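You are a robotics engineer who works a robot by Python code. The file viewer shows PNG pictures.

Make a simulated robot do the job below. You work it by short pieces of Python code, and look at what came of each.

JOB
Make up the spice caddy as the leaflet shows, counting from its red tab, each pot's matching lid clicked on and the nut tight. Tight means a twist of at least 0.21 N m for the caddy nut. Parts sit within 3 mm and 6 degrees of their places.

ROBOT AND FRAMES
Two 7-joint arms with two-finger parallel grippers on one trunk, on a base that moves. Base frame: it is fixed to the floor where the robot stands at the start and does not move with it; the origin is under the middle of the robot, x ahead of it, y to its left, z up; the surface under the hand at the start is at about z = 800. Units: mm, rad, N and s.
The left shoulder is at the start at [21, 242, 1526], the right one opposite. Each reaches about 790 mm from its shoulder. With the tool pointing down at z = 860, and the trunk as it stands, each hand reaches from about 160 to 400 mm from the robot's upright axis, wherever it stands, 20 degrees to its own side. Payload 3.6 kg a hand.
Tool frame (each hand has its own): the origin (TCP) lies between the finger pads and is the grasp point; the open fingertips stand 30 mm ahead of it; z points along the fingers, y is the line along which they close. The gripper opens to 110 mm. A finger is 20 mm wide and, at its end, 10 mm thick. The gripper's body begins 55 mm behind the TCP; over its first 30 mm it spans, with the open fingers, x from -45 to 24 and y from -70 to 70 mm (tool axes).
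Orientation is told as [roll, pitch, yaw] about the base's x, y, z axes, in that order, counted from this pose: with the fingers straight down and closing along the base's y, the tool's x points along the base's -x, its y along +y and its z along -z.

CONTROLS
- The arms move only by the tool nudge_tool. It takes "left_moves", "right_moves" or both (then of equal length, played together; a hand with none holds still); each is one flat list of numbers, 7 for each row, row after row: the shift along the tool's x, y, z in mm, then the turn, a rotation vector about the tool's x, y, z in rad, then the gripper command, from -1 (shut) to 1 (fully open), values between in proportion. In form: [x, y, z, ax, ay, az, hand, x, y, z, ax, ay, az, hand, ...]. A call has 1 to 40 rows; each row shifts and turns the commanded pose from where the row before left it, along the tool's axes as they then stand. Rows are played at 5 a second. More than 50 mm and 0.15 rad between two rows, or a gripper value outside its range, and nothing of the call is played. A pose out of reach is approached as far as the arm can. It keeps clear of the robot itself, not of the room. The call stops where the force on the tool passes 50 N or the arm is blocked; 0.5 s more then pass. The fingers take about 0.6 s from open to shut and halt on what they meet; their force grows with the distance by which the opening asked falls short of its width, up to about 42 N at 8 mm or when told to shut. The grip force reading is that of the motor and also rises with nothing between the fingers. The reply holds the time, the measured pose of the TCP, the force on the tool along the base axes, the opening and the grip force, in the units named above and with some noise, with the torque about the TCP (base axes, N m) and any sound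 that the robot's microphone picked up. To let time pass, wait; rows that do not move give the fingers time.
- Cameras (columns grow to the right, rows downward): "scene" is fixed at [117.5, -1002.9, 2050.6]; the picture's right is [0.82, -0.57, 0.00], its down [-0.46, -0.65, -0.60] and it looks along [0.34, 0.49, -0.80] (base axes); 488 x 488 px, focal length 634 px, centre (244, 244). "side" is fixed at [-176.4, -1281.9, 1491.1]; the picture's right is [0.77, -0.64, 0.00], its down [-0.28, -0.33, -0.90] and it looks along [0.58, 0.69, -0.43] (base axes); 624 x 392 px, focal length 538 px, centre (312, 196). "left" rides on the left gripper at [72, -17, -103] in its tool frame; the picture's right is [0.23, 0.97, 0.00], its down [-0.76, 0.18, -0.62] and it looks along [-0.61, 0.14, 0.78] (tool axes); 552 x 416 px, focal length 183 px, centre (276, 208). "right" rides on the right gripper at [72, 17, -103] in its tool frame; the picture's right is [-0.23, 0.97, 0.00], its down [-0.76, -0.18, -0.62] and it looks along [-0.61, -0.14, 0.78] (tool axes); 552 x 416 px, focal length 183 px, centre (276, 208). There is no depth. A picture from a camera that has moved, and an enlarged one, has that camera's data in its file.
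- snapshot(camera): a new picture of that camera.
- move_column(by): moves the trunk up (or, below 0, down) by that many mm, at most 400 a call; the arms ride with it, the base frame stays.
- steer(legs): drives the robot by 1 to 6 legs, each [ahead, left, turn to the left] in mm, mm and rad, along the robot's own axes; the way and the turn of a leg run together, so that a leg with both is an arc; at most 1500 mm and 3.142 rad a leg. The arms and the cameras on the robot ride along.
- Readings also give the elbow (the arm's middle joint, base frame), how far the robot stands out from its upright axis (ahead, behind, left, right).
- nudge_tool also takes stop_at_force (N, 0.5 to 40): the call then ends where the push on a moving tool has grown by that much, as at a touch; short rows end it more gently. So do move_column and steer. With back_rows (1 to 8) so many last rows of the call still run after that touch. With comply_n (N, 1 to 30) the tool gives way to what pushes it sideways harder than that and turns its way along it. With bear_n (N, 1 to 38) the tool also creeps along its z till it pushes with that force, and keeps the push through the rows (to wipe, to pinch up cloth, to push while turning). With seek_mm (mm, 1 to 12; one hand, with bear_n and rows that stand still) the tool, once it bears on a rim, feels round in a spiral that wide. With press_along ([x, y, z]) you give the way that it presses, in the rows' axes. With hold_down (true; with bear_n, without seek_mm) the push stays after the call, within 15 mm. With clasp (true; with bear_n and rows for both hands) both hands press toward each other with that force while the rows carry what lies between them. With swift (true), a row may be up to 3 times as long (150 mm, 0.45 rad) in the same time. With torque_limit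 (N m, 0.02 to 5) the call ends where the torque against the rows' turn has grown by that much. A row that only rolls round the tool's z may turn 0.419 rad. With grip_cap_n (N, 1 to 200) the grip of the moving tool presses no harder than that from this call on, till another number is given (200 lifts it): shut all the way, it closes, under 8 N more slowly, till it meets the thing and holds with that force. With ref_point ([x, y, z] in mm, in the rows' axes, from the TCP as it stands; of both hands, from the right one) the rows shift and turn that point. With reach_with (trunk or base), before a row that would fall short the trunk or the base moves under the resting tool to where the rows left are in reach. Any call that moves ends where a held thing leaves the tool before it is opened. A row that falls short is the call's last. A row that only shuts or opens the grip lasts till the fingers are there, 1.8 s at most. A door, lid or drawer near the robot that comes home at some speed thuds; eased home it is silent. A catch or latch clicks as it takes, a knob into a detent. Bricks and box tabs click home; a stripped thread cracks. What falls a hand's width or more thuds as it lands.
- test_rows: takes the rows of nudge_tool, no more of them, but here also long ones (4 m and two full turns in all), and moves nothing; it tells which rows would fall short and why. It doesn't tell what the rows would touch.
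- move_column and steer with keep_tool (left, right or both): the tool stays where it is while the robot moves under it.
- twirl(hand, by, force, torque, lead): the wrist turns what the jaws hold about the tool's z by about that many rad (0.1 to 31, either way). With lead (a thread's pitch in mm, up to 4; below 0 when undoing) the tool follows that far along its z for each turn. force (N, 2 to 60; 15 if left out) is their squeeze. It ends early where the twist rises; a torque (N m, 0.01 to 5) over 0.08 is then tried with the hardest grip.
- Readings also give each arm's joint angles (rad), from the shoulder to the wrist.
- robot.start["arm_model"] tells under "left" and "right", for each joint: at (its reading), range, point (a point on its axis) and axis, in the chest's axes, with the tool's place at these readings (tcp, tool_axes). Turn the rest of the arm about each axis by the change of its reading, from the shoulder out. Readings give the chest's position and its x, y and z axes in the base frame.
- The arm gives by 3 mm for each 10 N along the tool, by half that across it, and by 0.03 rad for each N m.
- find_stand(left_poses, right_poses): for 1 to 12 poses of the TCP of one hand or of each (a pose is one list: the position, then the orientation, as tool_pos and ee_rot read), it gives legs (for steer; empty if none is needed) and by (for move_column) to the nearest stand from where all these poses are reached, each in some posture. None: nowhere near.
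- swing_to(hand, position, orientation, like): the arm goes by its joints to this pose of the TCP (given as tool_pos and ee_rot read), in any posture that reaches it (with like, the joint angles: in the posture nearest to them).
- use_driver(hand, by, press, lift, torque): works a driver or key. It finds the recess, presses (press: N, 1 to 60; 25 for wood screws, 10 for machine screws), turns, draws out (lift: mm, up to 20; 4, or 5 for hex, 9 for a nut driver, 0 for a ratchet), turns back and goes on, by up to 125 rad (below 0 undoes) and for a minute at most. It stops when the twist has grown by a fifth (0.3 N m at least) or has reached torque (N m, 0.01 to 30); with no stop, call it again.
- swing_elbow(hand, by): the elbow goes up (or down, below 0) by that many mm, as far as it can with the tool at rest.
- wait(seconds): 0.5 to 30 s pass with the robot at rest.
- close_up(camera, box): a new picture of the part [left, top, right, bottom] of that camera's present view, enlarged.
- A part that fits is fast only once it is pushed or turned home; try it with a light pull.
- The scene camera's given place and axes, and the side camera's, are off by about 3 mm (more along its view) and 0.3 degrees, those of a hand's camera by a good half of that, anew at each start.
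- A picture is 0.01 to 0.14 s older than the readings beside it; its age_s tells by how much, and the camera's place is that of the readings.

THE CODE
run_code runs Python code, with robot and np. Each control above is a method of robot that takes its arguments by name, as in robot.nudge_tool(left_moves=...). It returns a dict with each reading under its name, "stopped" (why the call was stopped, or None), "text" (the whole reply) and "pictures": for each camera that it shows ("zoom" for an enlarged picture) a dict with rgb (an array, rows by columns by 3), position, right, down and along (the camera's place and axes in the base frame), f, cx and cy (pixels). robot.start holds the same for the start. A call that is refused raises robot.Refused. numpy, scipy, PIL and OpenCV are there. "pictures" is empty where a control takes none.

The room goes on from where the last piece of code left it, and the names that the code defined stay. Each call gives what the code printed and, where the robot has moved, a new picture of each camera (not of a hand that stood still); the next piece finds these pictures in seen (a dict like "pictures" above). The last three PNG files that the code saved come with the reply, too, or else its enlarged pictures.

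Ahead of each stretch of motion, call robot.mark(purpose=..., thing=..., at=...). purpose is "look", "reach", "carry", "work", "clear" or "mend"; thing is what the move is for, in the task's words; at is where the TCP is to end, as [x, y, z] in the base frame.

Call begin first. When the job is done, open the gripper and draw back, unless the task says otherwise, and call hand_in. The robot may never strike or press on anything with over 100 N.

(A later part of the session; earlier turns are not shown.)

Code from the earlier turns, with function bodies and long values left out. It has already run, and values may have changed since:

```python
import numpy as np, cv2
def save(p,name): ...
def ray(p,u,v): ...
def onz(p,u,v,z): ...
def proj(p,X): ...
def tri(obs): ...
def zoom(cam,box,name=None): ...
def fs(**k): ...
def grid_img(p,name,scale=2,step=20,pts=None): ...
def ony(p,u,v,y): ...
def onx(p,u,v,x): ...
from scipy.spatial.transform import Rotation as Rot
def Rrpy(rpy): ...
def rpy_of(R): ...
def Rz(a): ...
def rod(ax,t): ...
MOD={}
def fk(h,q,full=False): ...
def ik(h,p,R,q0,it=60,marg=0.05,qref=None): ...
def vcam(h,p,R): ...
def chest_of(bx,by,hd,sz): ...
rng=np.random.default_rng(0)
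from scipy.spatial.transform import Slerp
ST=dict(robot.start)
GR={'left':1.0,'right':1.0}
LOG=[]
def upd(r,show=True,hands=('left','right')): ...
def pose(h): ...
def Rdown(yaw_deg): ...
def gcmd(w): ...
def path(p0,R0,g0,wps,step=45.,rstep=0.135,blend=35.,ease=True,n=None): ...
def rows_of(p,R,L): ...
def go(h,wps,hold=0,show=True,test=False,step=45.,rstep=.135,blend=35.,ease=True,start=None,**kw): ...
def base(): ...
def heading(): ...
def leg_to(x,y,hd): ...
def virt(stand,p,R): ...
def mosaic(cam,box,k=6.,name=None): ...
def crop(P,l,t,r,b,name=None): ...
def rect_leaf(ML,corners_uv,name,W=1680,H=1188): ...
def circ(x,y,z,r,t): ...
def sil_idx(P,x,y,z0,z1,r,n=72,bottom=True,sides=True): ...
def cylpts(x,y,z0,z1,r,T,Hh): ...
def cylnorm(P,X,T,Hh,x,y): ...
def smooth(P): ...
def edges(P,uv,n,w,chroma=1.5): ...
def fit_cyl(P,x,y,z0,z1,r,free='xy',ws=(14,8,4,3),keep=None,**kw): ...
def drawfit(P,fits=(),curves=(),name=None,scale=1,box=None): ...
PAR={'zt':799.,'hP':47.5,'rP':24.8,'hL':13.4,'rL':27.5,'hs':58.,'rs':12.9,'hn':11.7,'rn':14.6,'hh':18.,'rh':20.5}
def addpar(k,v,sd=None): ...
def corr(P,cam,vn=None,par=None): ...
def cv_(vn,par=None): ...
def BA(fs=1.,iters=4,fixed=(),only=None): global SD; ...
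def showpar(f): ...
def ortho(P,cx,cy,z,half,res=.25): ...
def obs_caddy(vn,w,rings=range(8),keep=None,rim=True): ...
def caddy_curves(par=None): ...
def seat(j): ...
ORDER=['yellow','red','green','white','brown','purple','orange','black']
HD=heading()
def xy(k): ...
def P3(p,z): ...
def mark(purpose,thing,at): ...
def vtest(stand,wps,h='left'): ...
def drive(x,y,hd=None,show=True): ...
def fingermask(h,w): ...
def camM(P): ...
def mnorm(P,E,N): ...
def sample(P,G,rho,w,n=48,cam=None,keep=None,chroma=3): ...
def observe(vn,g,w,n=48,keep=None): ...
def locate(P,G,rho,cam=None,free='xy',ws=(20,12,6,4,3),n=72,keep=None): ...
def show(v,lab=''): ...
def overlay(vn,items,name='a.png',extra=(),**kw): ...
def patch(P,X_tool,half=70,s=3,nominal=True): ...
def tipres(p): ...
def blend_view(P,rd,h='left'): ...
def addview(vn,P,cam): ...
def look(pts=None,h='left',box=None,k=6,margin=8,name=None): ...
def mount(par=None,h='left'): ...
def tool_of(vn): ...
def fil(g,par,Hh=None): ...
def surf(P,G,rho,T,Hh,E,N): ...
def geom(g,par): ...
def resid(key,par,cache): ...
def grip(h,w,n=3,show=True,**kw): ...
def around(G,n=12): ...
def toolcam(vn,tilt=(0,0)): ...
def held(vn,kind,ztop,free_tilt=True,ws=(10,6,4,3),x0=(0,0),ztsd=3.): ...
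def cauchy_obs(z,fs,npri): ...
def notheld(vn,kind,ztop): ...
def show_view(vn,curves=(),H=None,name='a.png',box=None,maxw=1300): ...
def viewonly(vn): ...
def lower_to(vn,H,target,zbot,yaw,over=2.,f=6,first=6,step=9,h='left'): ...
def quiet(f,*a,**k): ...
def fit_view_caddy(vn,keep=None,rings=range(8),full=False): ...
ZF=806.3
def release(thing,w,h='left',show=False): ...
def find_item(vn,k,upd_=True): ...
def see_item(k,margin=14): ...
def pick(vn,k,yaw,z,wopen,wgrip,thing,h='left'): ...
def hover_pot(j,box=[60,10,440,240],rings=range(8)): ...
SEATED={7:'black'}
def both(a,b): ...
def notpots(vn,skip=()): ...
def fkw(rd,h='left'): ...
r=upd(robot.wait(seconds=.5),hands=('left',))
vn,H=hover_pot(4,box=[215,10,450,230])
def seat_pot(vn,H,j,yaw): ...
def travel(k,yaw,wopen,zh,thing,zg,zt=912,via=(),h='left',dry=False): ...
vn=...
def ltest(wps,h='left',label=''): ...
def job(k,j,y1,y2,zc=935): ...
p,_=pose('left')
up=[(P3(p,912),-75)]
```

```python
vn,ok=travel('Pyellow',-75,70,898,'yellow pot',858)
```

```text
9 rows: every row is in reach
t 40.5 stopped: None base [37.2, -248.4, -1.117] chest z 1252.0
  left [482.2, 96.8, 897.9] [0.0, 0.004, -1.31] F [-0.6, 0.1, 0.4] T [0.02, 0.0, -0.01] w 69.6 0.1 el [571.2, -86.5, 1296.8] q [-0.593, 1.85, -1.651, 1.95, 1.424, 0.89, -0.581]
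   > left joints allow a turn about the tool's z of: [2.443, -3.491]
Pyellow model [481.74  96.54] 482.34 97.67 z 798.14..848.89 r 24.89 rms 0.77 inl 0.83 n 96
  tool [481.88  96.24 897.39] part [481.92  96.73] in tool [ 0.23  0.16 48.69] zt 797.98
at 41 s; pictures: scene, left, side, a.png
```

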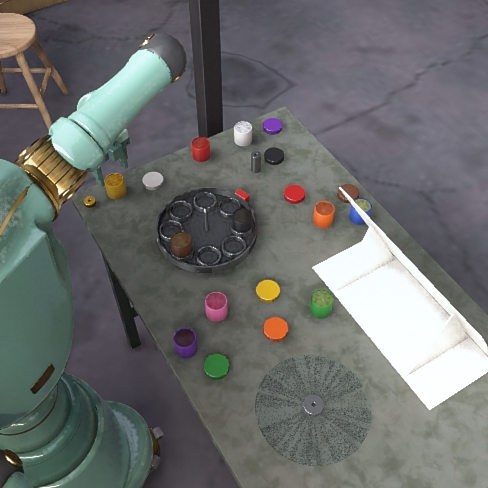

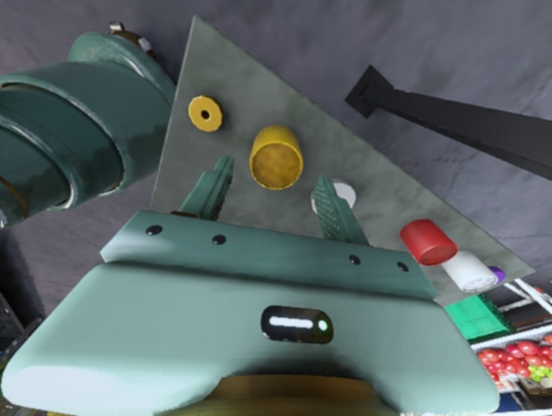

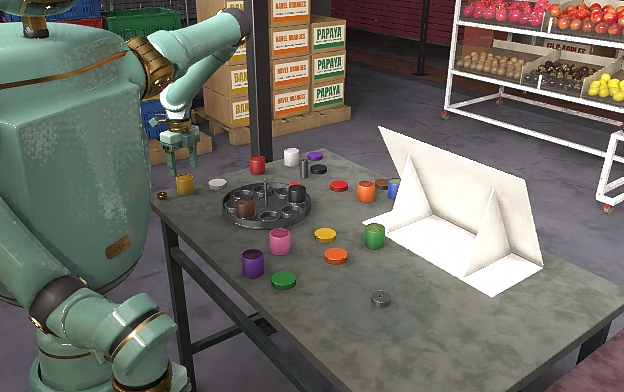

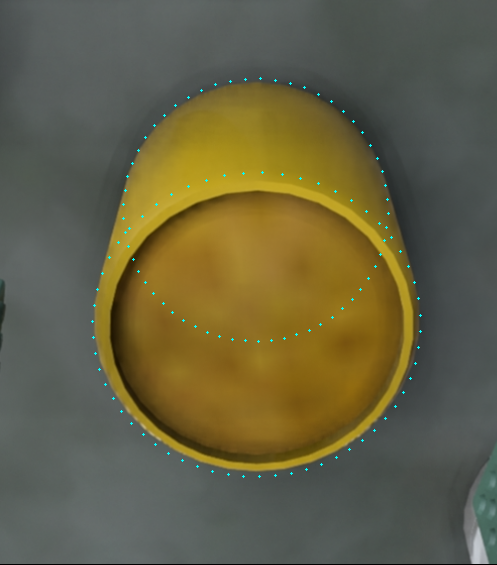

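```python
def carry(target,yaw,zc,zh,thing,zend,via=(),h='left',step=40):
    R=Rdown(yaw);p,Rp=pose(h)
    W=[(P3(p,zc),Rp,None)]+[(np.array(v,float),None,None) for v in via]+[(P3(target,zc),R,None),(P3(target,zh),R,None)]
    r=go(h,W,test=True,step=step)
    if 'every row' not in r['text']: return False
    mark('carry',thing,P3(target,zend));r=go(h,W,step=step,blend=25);return r['stopped'] is None
def cadbox(j,h='left'):
    cam=robot.snapshot(camera=h)['pictures'][h]
    X=np.vstack([circ(*seat(i),820,30,np.linspace(0,6.28,12)) for i in range(8)]);X=X[(X-cam['position'])@cam['along']>20];uv=proj(cam,X)
    uv=uv[(uv[:,1]>0)&(uv[:,1]<225)&(uv[:,0]>0)&(uv[:,0]<552)]
    return [max(90,min(uv[:,0].min()-5,232)),max(5,min(uv[:,1].min()-5,120)),min(460,max(uv[:,0].max()+5,320)),228]
r=pick(vn,'Pyellow',-75,858,66,43,'yellow pot')
assert 46<ST['left_grip_width']<51
if carry(seat(0),-75,920,893,'yellow pot',866): vn,H=hover_pot(0,cadbox(0))
```

```text
t 42.9 stopped: None base [37.2, -248.4, -1.117] chest z 1252.0
  left [481.7, 97.6, 860.2] [0.001, -0.003, -1.309] F [-0.4, -0.3, 0.8] T [0.0, -0.02, -0.02] w 48.4 25.0 el [562.7, -65.5, 1270.9] q [-0.569, 1.751, -1.6, 1.862, 1.485, 0.819, -0.583]
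   > left joints allow a turn about the tool's z of: [2.269, -3.491]
11 rows: every row is in reach
t 45.6 stopped: None base [37.2, -248.4, -1.117] chest z 1252.3
  left [690.1, -126.5, 890.7] [0.001, -0.003, -1.309] F [0.2, -0.1, -0.1] T [-0.01, -0.06, 0.03] w 48.4 24.9 el [579.1, -219.9, 1329.0] q [-0.901, 2.248, -0.855, 1.658, 0.805, 0.532, 0.81]
   > left joints allow a turn about the tool's z of: [5.236, -2.443]
held P top [-0.99 -0.19  9.77] bottom [-0.87 -0.3  60.49] tilt deg [-0.12  0.14] rms 0.43 inl 0.89 n 131
w9 caddy fit n 270 med 0.23 view corr [ 0.09 -0.79  0.    0.01  0.39  0.54]
[ 689.56 -125.03  890.26] pot bottom [ 689.63 -126.13  829.77] seat [ 690.27 -126.45]
at 46 s; pictures: scene, left, side, a.png
```

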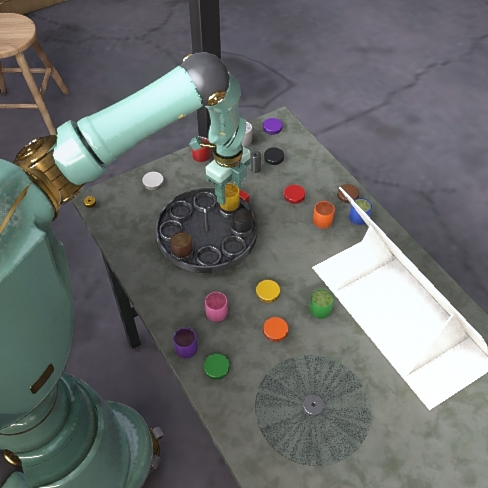

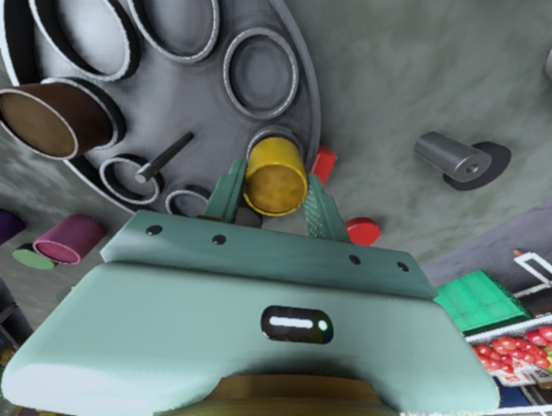

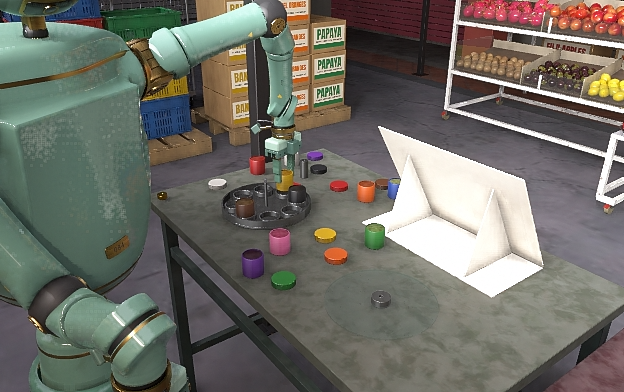

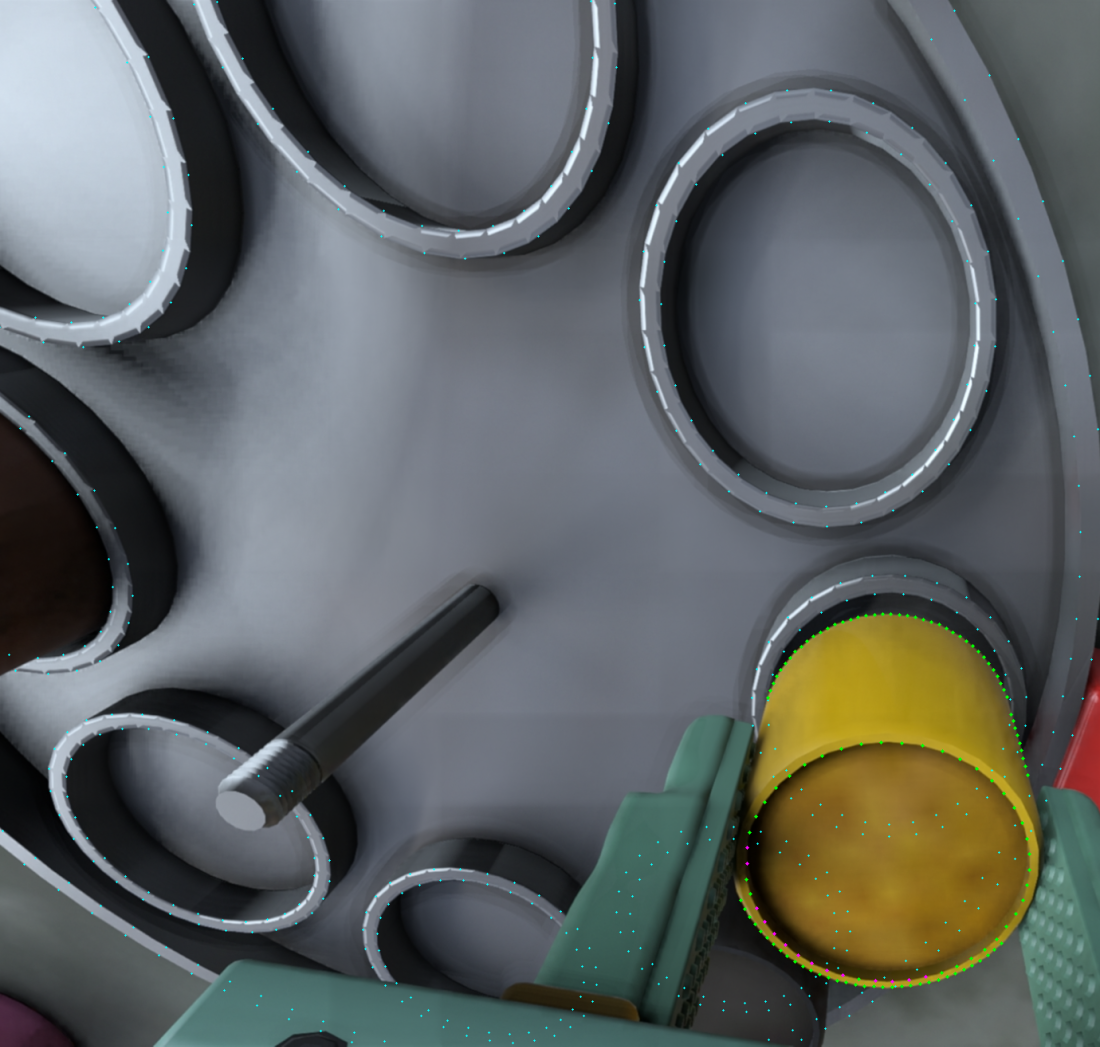

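```python
if seat_pot(vn,H,0,-75):
    release('yellow pot',62)
    vn,ok=travel('Pred',-50,70,898,'red pot',858)
```

```text
correction [ 0.77 -0.5 ] end z 866.7904769502861
t 47.5 stopped: stopped in row 5 (left hand): the force on the tool changed by as much as was asked; the commanded pose now lies on the row's line, as far along as the tool got base [37.2, -248.4, -1.117] chest z 1252.2
  left [690.4, -127.3, 867.9] [-0.006, 0.002, -1.311] F [-0.4, 0.6, 1.7] T [-0.01, 0.04, -0.02] w 48.4 25.0 el [584.7, -206.9, 1313.1] q [-0.951, 2.183, -0.761, 1.597, 0.716, 0.478, 0.909]
   > left joints allow a turn about the tool's z of: [5.236, -2.269]
   > stopped in row 5 (left hand): the force on the tool changed by as much as was asked; the commanded pose now lies on the row's line, as far along as the tool got
pot bottom [ 689.95 -128.19  807.41] seat [ 690.27 -126.45]
8 rows: every row is in reach
t 50.2 stopped: None base [37.2, -248.4, -1.117] chest z 1252.9
  left [736.8, 85.2, 898.4] [0.005, 0.001, -0.869] F [0.3, 0.3, 0.4] T [-0.03, -0.02, 0.0] w 70.2 0.1 el [572.2, -80.2, 1260.7] q [-0.864, 1.754, -1.121, 0.965, 0.438, 1.0, 1.133]
   > left joints allow a turn about the tool's z of: [4.363, -1.92]
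Pred model [737.45  84.05] 736.77 83.08 z 798.04..848.76 r 24.90 rms 0.51 inl 0.91 n 96
  tool [737.82  85.82 897.41] part [737.35  83.81] in tool [-1.29 -1.93 48.72] zt 797.99
at 50 s; pictures: scene, left, side, a.png
```

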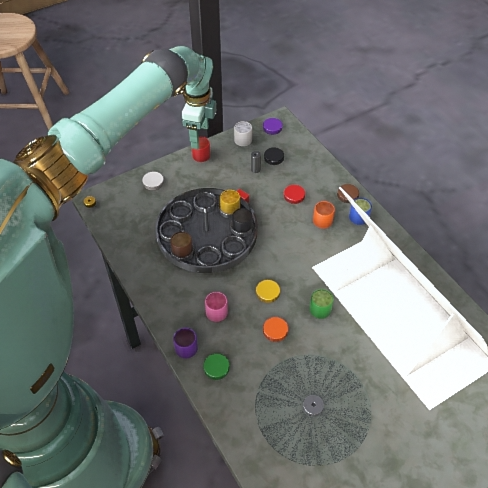

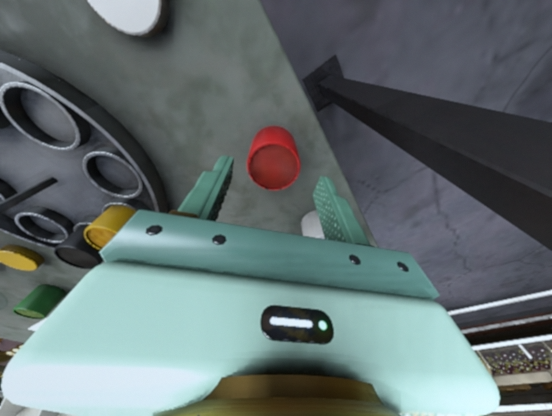

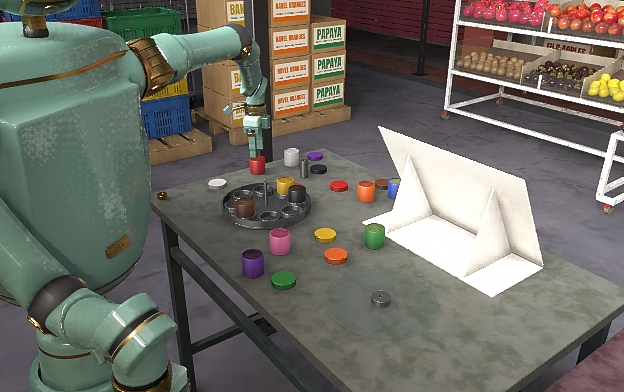

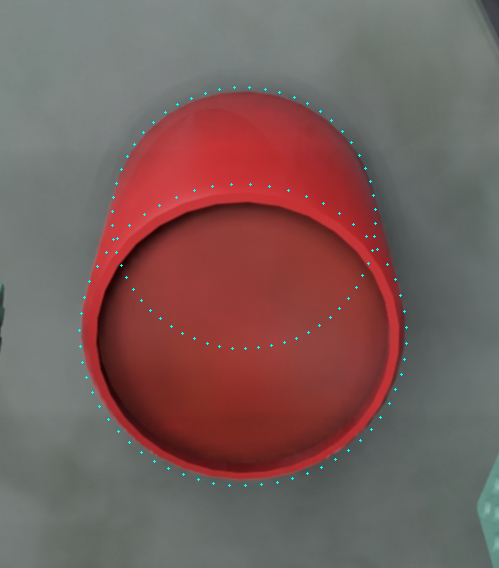

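```python
def chest(): return np.array(ST['chest position']),np.array(ST['chest axes']).T
def swivel_sweep(q0,p,R,sgn,n=400,h='left',dq=.03):
    q=np.array(q0,float);out=[];prev=None;m=MOD[h]
    for i in range(n):
        pc,Rc,P,A=fk(h,q,True);J=np.vstack([np.cross(A,pc-P).T/300,A.T]);nv=np.linalg.svd(J)[2][-1]
        if prev is None: nv*=sgn*np.sign(nv[np.abs(nv).argmax()])
        elif nv@prev<0: nv=-nv
        prev=nv;q,e,P=ik(h,p,R,q+dq*nv,marg=-9)
        out.append((q.copy(),P[3].copy()))
        if np.any(q<m['rg'][:,0]) or np.any(q>m['rg'][:,1]): break
    return out
cp,cA=chest();q0=np.array(ST['left_joint angles']);pc,Rc=fk('left',q0)
for sg in(1,-1):
    o=swivel_sweep(q0,pc,Rc,sg)
    print('dir',sg,len(o))
    for q,e in o[::12]+[o[-1]]: print('  ',q,(cp+cA@e).round())
```

```text
dir 1 187
   [-0.84  1.75 -1.13  0.97  0.43  1.    1.14] [ 572.  -79. 1259.]
   [-0.56  1.73 -1.31  0.97  0.3   0.96  1.21] [ 568.  -68. 1265.]
   [-0.29  1.73 -1.49  0.97  0.18  0.93  1.28] [ 563.  -59. 1268.]
   [-0.01  1.73 -1.68  0.97  0.06  0.91  1.34] [ 559.  -49. 1271.]
   [ 0.26  1.74 -1.86  0.97 -0.07  0.9   1.41] [ 553.  -39. 1273.]
   [ 0.53  1.75 -2.02  0.97 -0.22  0.89  1.49] [ 547.  -28. 1274.]
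   [ 0.79  1.78 -2.16  0.97 -0.41  0.9   1.58] [ 539.  -16. 1273.]
   [ 1.04  1.83 -2.26  0.97 -0.63  0.92  1.68] [ 529.   -1. 1270.]
   [ 1.26  1.88 -2.31  0.97 -0.88  0.97  1.77] [ 518.   14. 1262.]
   [ 1.46  1.94 -2.31  0.96 -1.14  1.05  1.84] [ 504.   29. 1250.]
   [ 1.65  2.01 -2.29  0.96 -1.42  1.16  1.88] [ 491.   42. 1233.]
   [ 1.83  2.08 -2.24  0.96 -1.69  1.29  1.88] [ 478.   50. 1212.]
   [ 2.    2.14 -2.17  0.96 -1.96  1.43  1.85] [ 467.   54. 1187.]
   [ 2.16  2.2  -2.09  0.97 -2.22  1.58  1.78] [ 459.   52. 1162.]
   [ 2.31  2.24 -2.    0.97 -2.48  1.72  1.69] [ 455.   44. 1137.]
   [ 2.46  2.28 -1.91  0.97 -2.74  1.86  1.58] [ 454.   32. 1114.]
   [ 2.54  2.3  -1.86  0.97 -2.87  1.92  1.52] [ 454.   25. 1103.]
dir -1 13
   [-0.89  1.76 -1.11  0.96  0.45  1.    1.13] [ 573.  -81. 1258.]
   [-1.16  1.79 -0.96  0.96  0.6   1.06  1.05] [ 577.  -93. 1249.]
   [-1.16  1.79 -0.96  0.96  0.6   1.06  1.05] [ 577.  -93. 1249.]
at 50 s; pictures: none, as the robot has not moved
```

```python
def tochest(rd,p,R): A=np.array(rd['chest axes']).T;return A.T@(p-np.array(rd['chest position'])),A.T@R
def simpath(q,poses,h='left',n=25):
    q=np.array(q,float);p0,R0_=fk(h,q)
    for p1,R1 in poses:
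        sl=Slerp([0,1],Rot.from_matrix([R0_,R1]))
        for s_ in np.linspace(0,1,n)[1:]: q,e,P=ik(h,p0+(p1-p0)*s_,sl(s_).as_matrix(),q,marg=0.02)
        p0,R0_=p1,R1
    return q,e
for i in range(1,len(LOG)):
    a,b=LOG[i-1],LOG[i];qa=np.array(a['left_joint angles']);qb=np.array(b['left_joint angles'])
    if np.abs(qa-qb).max()<.03: continue
    q,e=simpath(qa,[fk('left',qb)])
    print(b['time_s'],'real',qb,'minnorm',q)
```

```text
8.6 real [ 0.51  1.13 -0.08  1.33  1.41 -2.07  0.41] minnorm [ 0.55  0.87  0.24  1.33  1.17 -2.3   0.31]
12.5 real [ 0.4   1.45 -0.25  1.47  1.62 -1.77  0.47] minnorm [ 0.33  1.23  0.09  1.47  1.51 -2.04  0.47]
15.6 real [ 0.1   1.51 -0.46  1.18  2.07 -1.33 -0.58] minnorm [ 0.13  1.52 -0.49  1.18  2.08 -1.32 -0.58]
17.2 real [ 0.15  1.36 -0.47  0.96  1.99 -1.32 -0.74] minnorm [ 0.15  1.36 -0.46  0.97  1.99 -1.32 -0.74]
21.2 real [-0.26  1.92 -0.67  2.39  1.08 -0.76  0.75] minnorm [-0.22  1.9  -0.7   2.39  1.1  -0.78  0.73]
23.2 real [-0.32  1.78 -0.6   2.32  1.09 -0.86  0.73] minnorm [-0.32  1.78 -0.61  2.32  1.09 -0.86  0.73]
26.6 real [ 0.16  1.63 -0.93  0.99  2.48 -1.09 -0.72] minnorm [ 0.03  1.63 -0.81  1.    2.5  -1.08 -0.73]
27.8 real [ 0.17  1.53 -0.92  0.91  2.42 -1.06 -0.75] minnorm [ 0.17  1.53 -0.91  0.91  2.42 -1.06 -0.75]
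30.5 real [ 0.14  1.92 -1.08  1.41  2.56 -0.84 -0.72] minnorm [ 0.14  1.92 -1.08  1.41  2.56 -0.85 -0.72]
35.1 real [-0.83  2.37 -0.76  2.31  2.29  0.43 -0.61] minnorm [-0.86  2.39 -0.76  2.31  2.23  0.47 -0.54]
37.5 real [-0.96  2.33 -0.67  2.26  2.32  0.49 -0.65] minnorm [-0.96  2.33 -0.67  2.26  2.33  0.49 -0.65]
40.5 real [-0.59  1.85 -1.65  1.95  1.42  0.89 -0.58] minnorm [-0.83  1.85 -1.47  1.95  1.43  0.97 -0.6 ]
41.6 real [-0.57  1.75 -1.6   1.87  1.5   0.81 -0.6 ] minnorm [-0.57  1.75 -1.6   1.87  1.5   0.82 -0.6 ]
45.6 real [-0.9   2.25 -0.85  1.66  0.81  0.53  0.81] minnorm [-0.99  2.3  -0.86  1.66  0.93  0.61  0.7 ]
47.5 real [-0.95  2.18 -0.76  1.6   0.72  0.48  0.91] minnorm [-1.    2.21 -0.76  1.6   0.8   0.51  0.84]
50.2 real [-0.86  1.75 -1.12  0.96  0.44  1.    1.13] minnorm [-1.06  1.78 -1.01  0.97  0.54  1.04  1.08]
at 50 s; pictures: none, as the robot has not moved
```

```python
cp,cA=chest();b0=base();Aloc=Rz(-heading())@cA;cloc=Rz(-heading())@(cp-P3(b0,0));print(cloc,heading())
def cframe(bx,by,hd=None):
    hd=HD if hd is None else hd;return P3([bx,by],0)+Rz(hd)@cloc,Rz(hd)@Aloc
def simjob(q,steps,verbose=False):
    q=np.array(q,float);rg=MOD['left']['rg'];worst=(9,'');minel=9999
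    for lab,st,p,yaw in steps:
        c,A=cframe(*st);q,e=simpath(q,[(A.T@(np.array(p,float)-c),A.T@Rdown(yaw))],n=10)
        m=np.minimum(q-rg[:,0],rg[:,1]-q);m[3]+=.15;el=c+A@fk('left',q,True)[2][3];minel=min(minel,el[2])
        mm=m.min() if e<3e-3 else -e
        if mm<worst[0]: worst=(mm,lab+' j%d'%(m.argmin()+1))
        if verbose: print(lab,q,el.round(),'' if e<3e-3 else 'FAIL')
    return q,worst,minel
Pp=(37,-248);Mm=(121,-120);Pq=(30,-120);Bb=(228,-190)
def js(lab,s1,src,zg,y1,s2,dst,zp,y2,zc):
    return [(lab+' over',s1,P3(src,912),y1),(lab+' grip',s1,P3(src,zg),y1),(lab+' lift',s1,P3(src,zc),y1),(lab+' carry',s2,P3(dst,zc),y2),(lab+' set',s2,P3(dst,zp),y2),(lab+' up',s2,P3(dst,zp+45),y2)]
cen=np.array([PAR['cx'],PAR['cy']])
steps=js('Pgreen',Pp,xy('Pgreen'),858,-30,Pp,seat(2),866,-10,930)+js('Ppurple',Mm,xy('Ppurple'),858,-50,Mm,seat(5),866,-50,920)+js('Porange',Mm,xy('Porange'),858,-30,Mm,seat(6),866,-5,930)+js('Pwhite',Mm,xy('Pwhite'),858,-100,Pq,seat(3),866,-110,930)
for c_,s1,s2,y in(('white',Pq,Pq,-110),('yellow',Pq,Pq,-75),('orange',Pq,Pq,0),('green',Pq,Pq,0),('brown',Bb,Pq,-75),('purple',Bb,Mm,-40),('black',Mm,Mm,-105),('red',Mm,Mm,-40)):
    steps+=js('L'+c_,s1,xy('L'+c_),831,y,s2,seat(ORDER.index(c_)),880,y,912)
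steps+=js('sleeve',Mm,xy('sleeve'),862,-60,Mm,cen,872,-60,965)+js('cover',Pp,xy('hub'),834,-60,Pp,cen,900,-60,945)+js('nut',Pp,xy('nut'),831,-60,Pp,cen,915,-60,940)
# posture at the red seat, lifted
qr,_,_=simjob(q0,js('Pred',Pp,xy('Pred'),858,-50,Pp,seat(1),866,-50,920)+[('up',Pp,P3(seat(1),960),-50)],True)
c,A=cframe(*Pp);tgt=P3([670,-455],960);cands=[]
for i in range(300):
    qs=rng.uniform(MOD['left']['rg'][:,0],MOD['left']['rg'][:,1]);q,e,P=ik('left',A.T@(tgt-c),A.T@Rdown(-30),qs,marg=.15)
    if e<2e-3 and q[1]<1.55 and all(np.abs(q-x).max()>.25 for x in cands): cands.append(q)
for q in sorted(cands,key=lambda q:np.abs(q-qr).sum()):
    _,w,me=simjob(q,steps);T=np.array([c+A@fk('left',qr+(q-qr)*s_)[0] for s_ in np.linspace(0,1,21)])
    print(q,'dq %.1f'%np.abs(q-qr).sum(),'worst %.2f %s'%w,'min elbow z %.0f'%me,'path x<%.0f z %.0f..%.0f'%(T[:,0].max(),T[:,2].min(),T[:,2].max()))
```

```text
[  33.      1.38 1252.9 ] -1.1136625519903676
Pred over [-0.85  1.8  -1.18  1.01  0.49  1.03  1.09] [ 575.  -89. 1268.] 
Pred grip [-0.88  1.62 -0.87  0.85  0.15  0.92  1.32] [ 561.  -53. 1232.] 
Pred lift [-0.86  1.82 -1.21  1.02  0.52  1.06  1.06] [ 576.  -94. 1272.] 
Pred carry [-0.68  2.23 -1.1   1.83  0.92  0.51  0.99] [ 571. -188. 1364.] 
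Pred set [-0.78  2.08 -0.93  1.73  0.94  0.39  1.01] [ 582. -163. 1323.] 
Pred up [-0.7   2.21 -1.07  1.81  0.92  0.49  0.99] [ 573. -184. 1357.] 
up [-0.64  2.34 -1.2   1.88  0.86  0.62  0.98] [ 558. -206. 1390.] 
[ 1.21  1.19 -1.28  1.47  1.94 -1.71  1.37] dq 7.3 worst -0.14 nut grip j2 min elbow z 1090 path x<716 z 846..960
[ 0.89  1.11 -0.8   1.47  1.88 -1.93  1.44] dq 7.6 worst -0.36 Lgreen grip j1 min elbow z 1026 path x<720 z 853..960
[ 0.68  0.96 -0.4   1.47  1.81 -2.21  1.51] dq 8.2 worst 0.16 nut grip j2 min elbow z 971 path x<715 z 849..960
[ 1.77  1.17 -2.05  1.47  2.06 -1.42  1.27] dq 8.4 worst -0.14 nut grip j2 min elbow z 1124 path x<692 z 810..960
[ 1.96  1.11 -2.34  1.47  2.13 -1.28  1.2 ] dq 8.8 worst -0.14 nut grip j2 min elbow z 1124 path x<682 z 791..960
[ 0.6   0.65  0.04  1.47  1.75 -2.71  1.64] dq 9.5 worst 0.02 Ppurple over j6 min elbow z 948 path x<703 z 838..960
[0.9  0.01 0.82 1.47 1.39 2.68 1.66] dq 9.6 worst -0.45 Lpurple up j2 min elbow z 949 path x<803 z 921..1262
[ 1.09 -0.12  1.1   1.47  1.35  2.32  1.75] dq 9.9 worst -0.56 Ppurple lift j2 min elbow z 953 path x<811 z 920..1326
[ 0.6   0.68 -0.01  1.47  2.7   2.64  2.56] dq 9.9 worst -0.45 Lpurple up j2 min elbow z 953 path x<842 z 933..1094
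[ 1.36 -0.2   1.48  1.47  1.26  1.91  1.86] dq 10.2 worst -0.56 Ppurple lift j2 min elbow z 953 path x<813 z 923..1417
[ 0.91  0.    0.83  1.47  0.49 -2.67  0.76] dq 10.2 worst -0.09 Ppurple carry j2 min elbow z 948 path x<822 z 856..1035
[ 1.8  -0.1   2.09  1.47  1.01  1.29  2.09] dq 10.5 worst -0.56 Ppurple lift j2 min elbow z 953 path x<782 z 930..1560
[1.96 0.02 2.34 1.47 0.81 1.03 2.26] dq 10.6 worst -0.56 Ppurple lift j2 min elbow z 953 path x<757 z 932..1613
[ 1.   -0.07  0.97  1.47  0.17 -2.48  0.51] dq 10.9 worst -0.09 Ppurple carry j2 min elbow z 948 path x<853 z 863..1092
[ 1.18  1.19 -1.23  1.47 -2.27  1.73 -2.82] dq 11.5 worst -0.74 Lbrown grip j7 min elbow z 1082 path x<670 z 889..960
[ 1.38  1.2  -1.51  1.47 -2.14  1.62 -2.76] dq 11.7 worst -0.74 Lbrown grip j7 min elbow z 1127 path x<670 z 882..960
[ 1.13 -0.14  1.16  1.47 -0.18 -2.26  0.25] dq 11.7 worst -0.56 Ppurple lift j2 min elbow z 994 path x<884 z 874..1170
[ 1.58  1.2  -1.78  1.47 -2.02  1.52 -2.72] dq 11.9 worst -0.74 Lbrown grip j7 min elbow z 1161 path x<670 z 873..960
[ 1.78  1.17 -2.06  1.47 -1.89  1.41 -2.68] dq 12.1 worst -0.74 Lbrown grip j7 min elbow z 1161 path x<670 z 861..960
[ 1.25 -0.18  1.33  1.47 -0.45 -2.06  0.07] dq 12.3 worst -0.56 Ppurple lift j2 min elbow z 1023 path x<903 z 881..1245
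[ 2.    1.09 -2.41  1.47 -1.68  1.25 -2.65] dq 12.3 worst -0.74 Lbrown grip j7 min elbow z 1161 path x<670 z 842..960
[ 1.47 -0.2   1.64  1.47 -0.86 -1.74 -0.16] dq 13.1 worst -0.56 Ppurple lift j2 min elbow z 1085 path x<914 z 897..1366
[ 1.64 -0.17  1.86  1.47 -1.13 -1.52 -0.27] dq 13.6 worst -0.56 Ppurple lift j2 min elbow z 1131 path x<904 z 905..1451
[ 1.86 -0.06  2.18  1.47 -1.53 -1.19 -0.34] dq 14.2 worst -0.56 Ppurple lift j2 min elbow z 1131 path x<865 z 916..1554
[ 2.01  0.07  2.41  1.47 -1.9  -0.96 -0.3 ] dq 14.6 worst -0.56 Ppurple lift j2 min elbow z 1131 path x<817 z 926..1619
at 50 s; pictures: none, as the robot has not moved
```

```python
r=pick(vn,'Pred',-50,857,66,43,'red pot')
assert 46<ST['left_grip_width']<51
if carry(seat(1),-50,918,893,'red pot',866): vn,H=hover_pot(1,cadbox(1))
```

```text
t 52.6 stopped: None base [37.2, -248.4, -1.117] chest z 1252.9
  left [737.3, 81.6, 859.3] [0.0, 0.0, -0.871] F [-0.3, -0.5, 1.1] T [0.0, 0.01, 0.02] w 48.3 24.4 el [561.0, -55.8, 1234.0] q [-0.862, 1.623, -0.901, 0.855, 0.166, 0.922, 1.307]
   > left joints allow a turn about the tool's z of: [4.189, -1.745]
8 rows: every row is in reach
t 54.7 stopped: None base [37.2, -248.4, -1.117] chest z 1252.9
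  left [646.5, -73.4, 893.1] [-0.002, 0.0, -0.871] F [0.2, -0.4, -0.9] T [0.0, 0.02, -0.02] w 48.3 24.5 el [576.3, -171.4, 1346.9] q [-0.684, 2.143, -1.047, 1.787, 0.913, 0.431, 1.004]
   > left joints allow a turn about the tool's z of: [5.76, -2.269]
held P top [ 1.32 -0.03  9.69] bottom [ 1.38 -0.16 60.38] tilt deg [-0.15  0.07] rms 0.43 inl 0.95 n 132
w11 caddy fit n 286 med 0.18 view corr [ 0.24  0.05  0.42 -0.35  0.01  0.35]
[646.82 -71.74 892.72] pot bottom [645.75 -70.87 832.34] seat [649.05 -73.29]
at 55 s; pictures: scene, left, side, a.png
```

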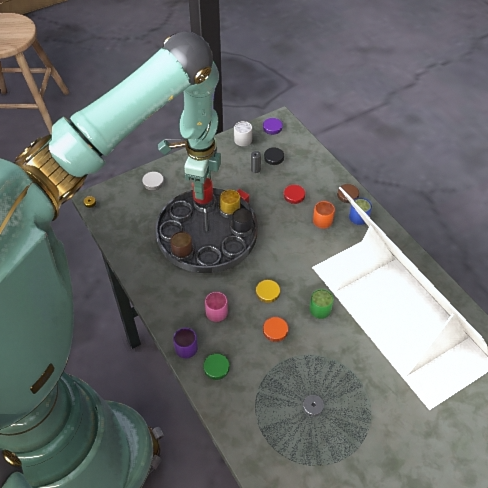

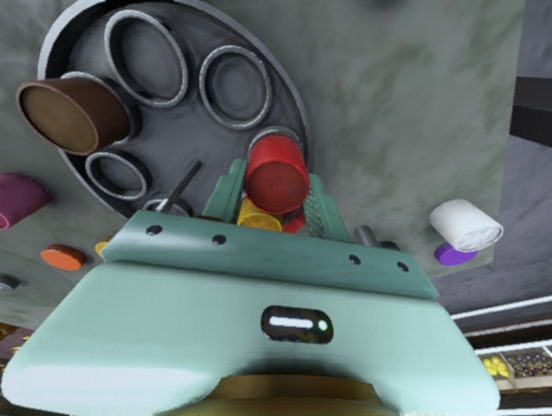

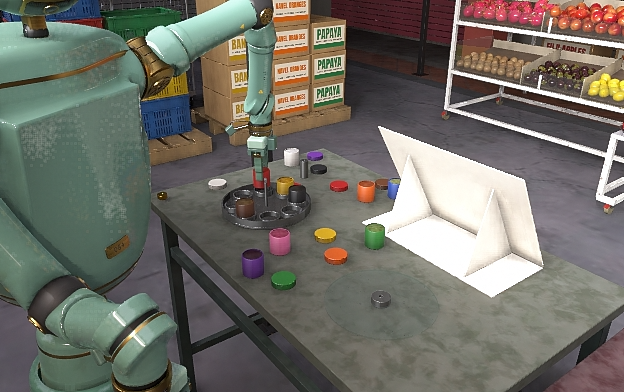

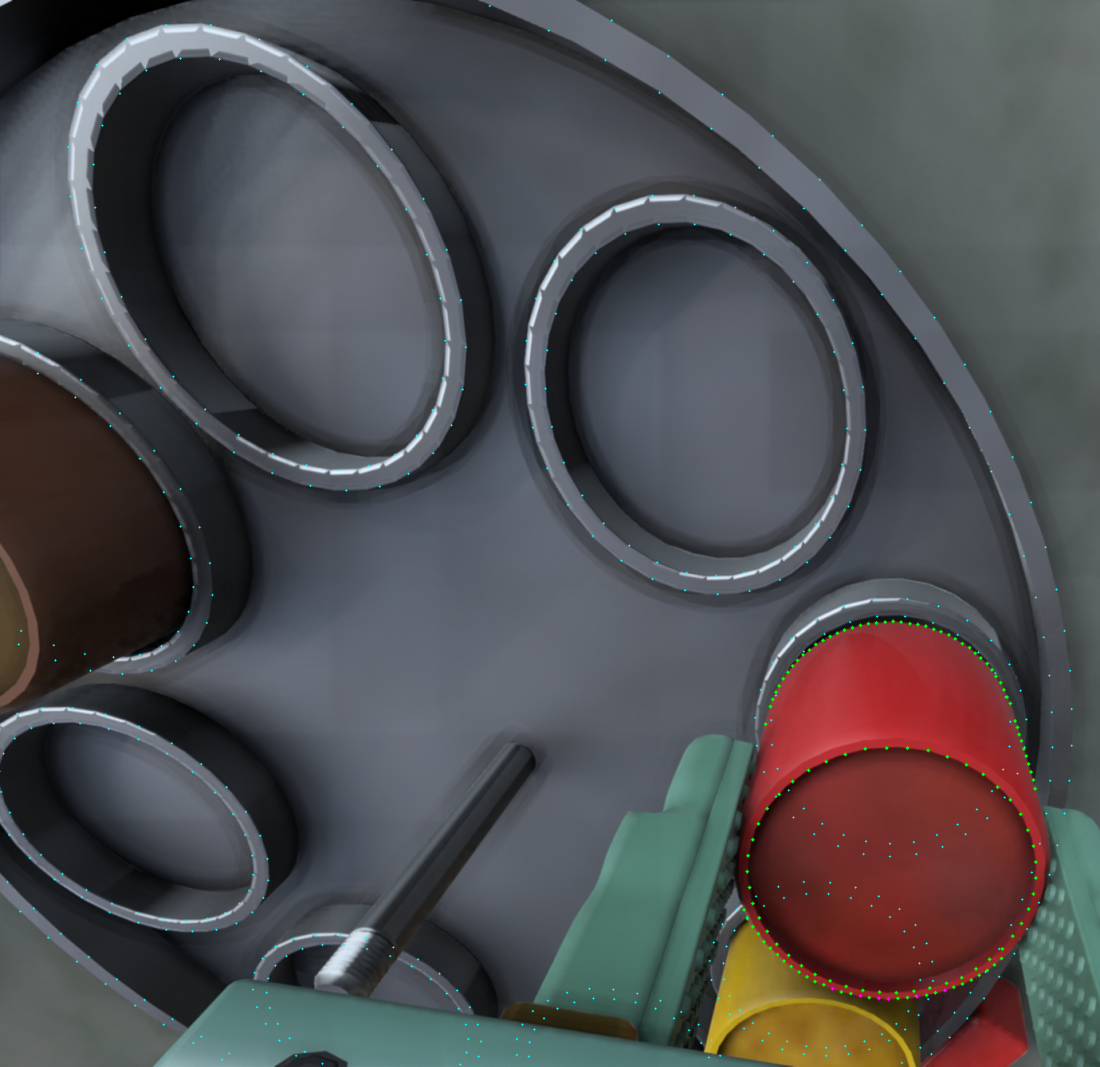

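```python
if seat_pot(vn,H,1,-50): release('red pot',62)
c,A=cframe(*Pp);qn=np.array(ST['left_joint angles'])
def bodypts(q):
    p,R,P,_=fk('left',q,True);X=np.array([[0,40,30],[0,-40,30],[-45,70,-55],[-45,-70,-55],[24,70,-55],[24,-70,-55],[90,-17,-90]])
    return c+(p+X@R.T)@A.T,c+A@p,c+P@A.T
out=[]
for zA in(960,1000):
  qa,_=simpath(qn,[(A.T@(P3(seat(1),zA)-c),A.T@Rdown(-50))])
  for tg,yw in(([670,-455,960],-30),([640,-440,1000],-30),([560,-400,1000],-40),([420,-410,960],-50),([695,-487,940],-60),([695,-487,940],0)):
    q,e,P=ik('left',A.T@(np.array(tg)-c),A.T@Rdown(yw),[0.68,0.96,-0.4,1.47,1.81,-2.21,1.51],marg=.1)
    if e>2e-3: continue
    for qq in [q]+[o[0] for sg in(1,-1) for o in swivel_sweep(q,*fk('left',q),sg,n=16)[7::8]]:
        B_=[bodypts(qa+(qq-qa)*s_) for s_ in np.linspace(0,1,21)];T=np.array([b[1] for b in B_]);X=np.vstack([b[0] for b in B_])
        d=T[-1]-T[0];u=np.clip((T-T[0])@d/(d@d),0,1);dev=np.linalg.norm(T-T[0]-u[:,None]*d,axis=1).max()
        print(zA,tg,yw,qq,'dev %.0f sink %.0f lowest %.0f xmax %.0f'%(dev,min(T[0,2],T[-1,2])-T[:,2].min(),X[:,2].min(),X[X[:,1]<-330][:,0].max()))
```

```text
correction [ 3.24 -2.51] end z 866.6774502542738
t 56.6 stopped: stopped in row 5 (left hand): the force on the tool changed by as much as was asked; the commanded pose now lies on the row's line, as far along as the tool got base [37.2, -248.4, -1.117] chest z 1252.9
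  left [650.7, -73.8, 866.5] [0.0, 0.0, -0.871] F [-0.8, 1.1, 2.0] T [0.02, -0.01, -0.01] w 48.3 24.6 el [581.5, -160.7, 1320.4] q [-0.757, 2.075, -0.946, 1.724, 0.901, 0.382, 1.045]
   > left joints allow a turn about the tool's z of: [5.76, -2.269]
   > stopped in row 5 (left hand): the force on the tool changed by as much as was asked; the commanded pose now lies on the row's line, as far along as the tool got
pot bottom [649.68 -72.84 806.12] seat [649.05 -73.29]
960 [670, -455, 960] -30 [ 0.68  0.96 -0.4   1.47  1.81 -2.21  1.51] dev 125 sink 109 lowest 815 xmax 752
960 [670, -455, 960] -30 [ 0.63  0.86 -0.25  1.47  1.79 -2.35  1.55] dev 126 sink 113 lowest 812 xmax 750
960 [670, -455, 960] -30 [ 0.61  0.76 -0.11  1.47  1.76 -2.51  1.59] dev 127 sink 116 lowest 808 xmax 750
960 [670, -455, 960] -30 [ 0.76  1.03 -0.56  1.47  1.84 -2.08  1.48] dev 123 sink 107 lowest 818 xmax 754
960 [670, -455, 960] -30 [ 0.85  1.09 -0.74  1.47  1.87 -1.96  1.45] dev 123 sink 105 lowest 820 xmax 752
960 [640, -440, 1000] -30 [ 0.67  1.07 -0.41  1.67  2.   -2.28  1.71] dev 121 sink 99 lowest 826 xmax 716
960 [640, -440, 1000] -30 [ 0.61  0.99 -0.28  1.67  2.02 -2.44  1.78] dev 125 sink 104 lowest 820 xmax 714
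960 [640, -440, 1000] -30 [ 0.58  0.91 -0.17  1.67  2.06 -2.61  1.86] dev 128 sink 110 lowest 814 xmax 714
960 [640, -440, 1000] -30 [ 0.75  1.15 -0.57  1.67  2.   -2.15  1.66] dev 117 sink 94 lowest 831 xmax 720
960 [640, -440, 1000] -30 [ 0.86  1.2  -0.74  1.67  2.   -2.04  1.62] dev 115 sink 90 lowest 835 xmax 719
960 [560, -400, 1000] -40 [ 0.41  1.23 -0.32  2.07  2.03 -2.14  1.73] dev 115 sink 98 lowest 829 xmax 640
960 [560, -400, 1000] -40 [ 0.51  1.31 -0.48  2.07  2.01 -2.02  1.69] dev 107 sink 91 lowest 836 xmax 644
960 [560, -400, 1000] -40 [ 0.64  1.36 -0.64  2.07  2.   -1.93  1.65] dev 102 sink 85 lowest 842 xmax 646
960 [560, -400, 1000] -40 [ 0.34  1.14 -0.2   2.07  2.07 -2.3   1.8 ] dev 122 sink 106 lowest 821 xmax 640
960 [560, -400, 1000] -40 [ 0.31  1.05 -0.11  2.07  2.13 -2.47  1.88] dev 129 sink 112 lowest 814 xmax 640
960 [420, -410, 960] -50 [ 0.5   1.02 -0.64  2.36  1.91 -2.28  2.08] dev 140 sink 131 lowest 798 xmax 509
960 [420, -410, 960] -50 [ 0.61  1.08 -0.78  2.36  1.87 -2.14  2.04] dev 134 sink 126 lowest 803 xmax 511
960 [420, -410, 960] -50 [ 0.74  1.13 -0.94  2.36  1.83 -2.03  2.01] dev 129 sink 123 lowest 807 xmax 513
960 [420, -410, 960] -50 [ 0.41  0.94 -0.52  2.36  1.97 -2.43  2.14] dev 147 sink 135 lowest 793 xmax 505
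960 [420, -410, 960] -50 [ 0.34  0.87 -0.43  2.36  2.05 -2.59  2.21] dev 154 sink 139 lowest 788 xmax 503
960 [695, -487, 940] -60 [ 0.79  0.79 -0.36  1.21  1.62 -2.2   0.82] dev 139 sink 93 lowest 808 xmax 812
960 [695, -487, 940] -60 [ 0.76  0.7  -0.2   1.21  1.54 -2.31  0.82] dev 137 sink 91 lowest 810 xmax 813
960 [695, -487, 940] -60 [ 0.74  0.6  -0.04  1.21  1.45 -2.42  0.81] dev 134 sink 89 lowest 812 xmax 819
960 [695, -487, 940] -60 [ 0.85  0.87 -0.54  1.21  1.69 -2.08  0.81] dev 141 sink 95 lowest 806 xmax 808
960 [695, -487, 940] -60 [ 0.92  0.93 -0.72  1.21  1.75 -1.97  0.79] dev 143 sink 99 lowest 803 xmax 807
960 [695, -487, 940] 0 [ 0.82  0.83 -0.46  1.21  1.66 -2.13  1.86] dev 140 sink 94 lowest 814 xmax 780
960 [695, -487, 940] 0 [ 0.77  0.75 -0.29  1.21  1.59 -2.25  1.87] dev 138 sink 92 lowest 816 xmax 779
960 [695, -487, 940] 0 [ 0.75  0.65 -0.12  1.21  1.5  -2.37  1.87] dev 135 sink 90 lowest 817 xmax 781
960 [695, -487, 940] 0 [ 0.89  0.9  -0.63  1.21  1.72 -2.02  1.85] dev 142 sink 97 lowest 811 xmax 780
960 [695, -487, 940] 0 [ 0.97  0.96 -0.82  1.21  1.78 -1.92  1.83] dev 144 sink 101 lowest 808 xmax 780
1000 [670, -455, 960] -30 [ 0.68  0.96 -0.4   1.47  1.81 -2.21  1.51] dev 139 sink 98 lowest 826 xmax 755
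1000 [670, -455, 960] -30 [ 0.63  0.86 -0.25  1.47  1.79 -2.35  1.55] dev 139 sink 101 lowest 823 xmax 753
1000 [670, -455, 960] -30 [ 0.61  0.76 -0.11  1.47  1.76 -2.51  1.59] dev 140 sink 104 lowest 820 xmax 753
1000 [670, -455, 960] -30 [ 0.76  1.03 -0.56  1.47  1.84 -2.08  1.48] dev 139 sink 96 lowest 829 xmax 757
1000 [670, -455, 960] -30 [ 0.85  1.09 -0.74  1.47  1.87 -1.96  1.45] dev 140 sink 96 lowest 829 xmax 754
1000 [640, -440, 1000] -30 [ 0.67  1.07 -0.41  1.67  2.   -2.28  1.71] dev 136 sink 127 lowest 838 xmax 718
1000 [640, -440, 1000] -30 [ 0.61  0.99 -0.28  1.67  2.02 -2.44  1.78] dev 139 sink 133 lowest 832 xmax 714
1000 [640, -440, 1000] -30 [ 0.58  0.91 -0.17  1.67  2.06 -2.61  1.86] dev 142 sink 138 lowest 826 xmax 714
1000 [640, -440, 1000] -30 [ 0.75  1.15 -0.57  1.67  2.   -2.15  1.66] dev 133 sink 123 lowest 843 xmax 719
1000 [640, -440, 1000] -30 [ 0.86  1.2  -0.74  1.67  2.   -2.04  1.62] dev 131 sink 120 lowest 846 xmax 721
1000 [560, -400, 1000] -40 [ 0.41  1.23 -0.32  2.07  2.03 -2.14  1.73] dev 128 sink 127 lowest 839 xmax 641
1000 [560, -400, 1000] -40 [ 0.51  1.31 -0.48  2.07  2.01 -2.02  1.69] dev 121 sink 120 lowest 847 xmax 645
1000 [560, -400, 1000] -40 [ 0.64  1.36 -0.64  2.07  2.   -1.93  1.65] dev 116 sink 115 lowest 853 xmax 647
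1000 [560, -400, 1000] -40 [ 0.34  1.14 -0.2   2.07  2.07 -2.3   1.8 ] dev 135 sink 135 lowest 831 xmax 640
1000 [560, -400, 1000] -40 [ 0.31  1.05 -0.11  2.07  2.13 -2.47  1.88] dev 142 sink 142 lowest 824 xmax 640
1000 [420, -410, 960] -50 [ 0.5   1.02 -0.64  2.36  1.91 -2.28  2.08] dev 153 sink 123 lowest 805 xmax 509
1000 [420, -410, 960] -50 [ 0.61  1.08 -0.78  2.36  1.87 -2.14  2.04] dev 147 sink 118 lowest 811 xmax 512
1000 [420, -410, 960] -50 [ 0.74  1.13 -0.94  2.36  1.83 -2.03  2.01] dev 143 sink 115 lowest 814 xmax 514
1000 [420, -410, 960] -50 [ 0.41  0.94 -0.52  2.36  1.97 -2.43  2.14] dev 160 sink 127 lowest 800 xmax 506
1000 [420, -410, 960] -50 [ 0.34  0.87 -0.43  2.36  2.05 -2.59  2.21] dev 166 sink 131 lowest 795 xmax 503
1000 [695, -487, 940] -60 [ 0.79  0.79 -0.36  1.21  1.62 -2.2   0.82] dev 153 sink 81 lowest 820 xmax 818
1000 [695, -487, 940] -60 [ 0.76  0.7  -0.2   1.21  1.54 -2.31  0.82] dev 149 sink 78 lowest 823 xmax 819
1000 [695, -487, 940] -60 [ 0.74  0.6  -0.04  1.21  1.45 -2.42  0.81] dev 145 sink 75 lowest 826 xmax 824
1000 [695, -487, 940] -60 [ 0.85  0.87 -0.54  1.21  1.69 -2.08  0.81] dev 156 sink 85 lowest 816 xmax 812
1000 [695, -487, 940] -60 [ 0.92  0.93 -0.72  1.21  1.75 -1.97  0.79] dev 159 sink 89 lowest 813 xmax 812
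1000 [695, -487, 940] 0 [ 0.82  0.83 -0.46  1.21  1.66 -2.13  1.86] dev 154 sink 83 lowest 826 xmax 786
1000 [695, -487, 940] 0 [ 0.77  0.75 -0.29  1.21  1.59 -2.25  1.87] dev 151 sink 80 lowest 829 xmax 785
1000 [695, -487, 940] 0 [ 0.75  0.65 -0.12  1.21  1.5  -2.37  1.87] dev 147 sink 76 lowest 832 xmax 786
1000 [695, -487, 940] 0 [ 0.89  0.9  -0.63  1.21  1.72 -2.02  1.85] dev 157 sink 87 lowest 822 xmax 786
1000 [695, -487, 940] 0 [ 0.97  0.96 -0.82  1.21  1.78 -1.92  1.83] dev 160 sink 91 lowest 817 xmax 786
at 57 s; pictures: scene, left, side
```

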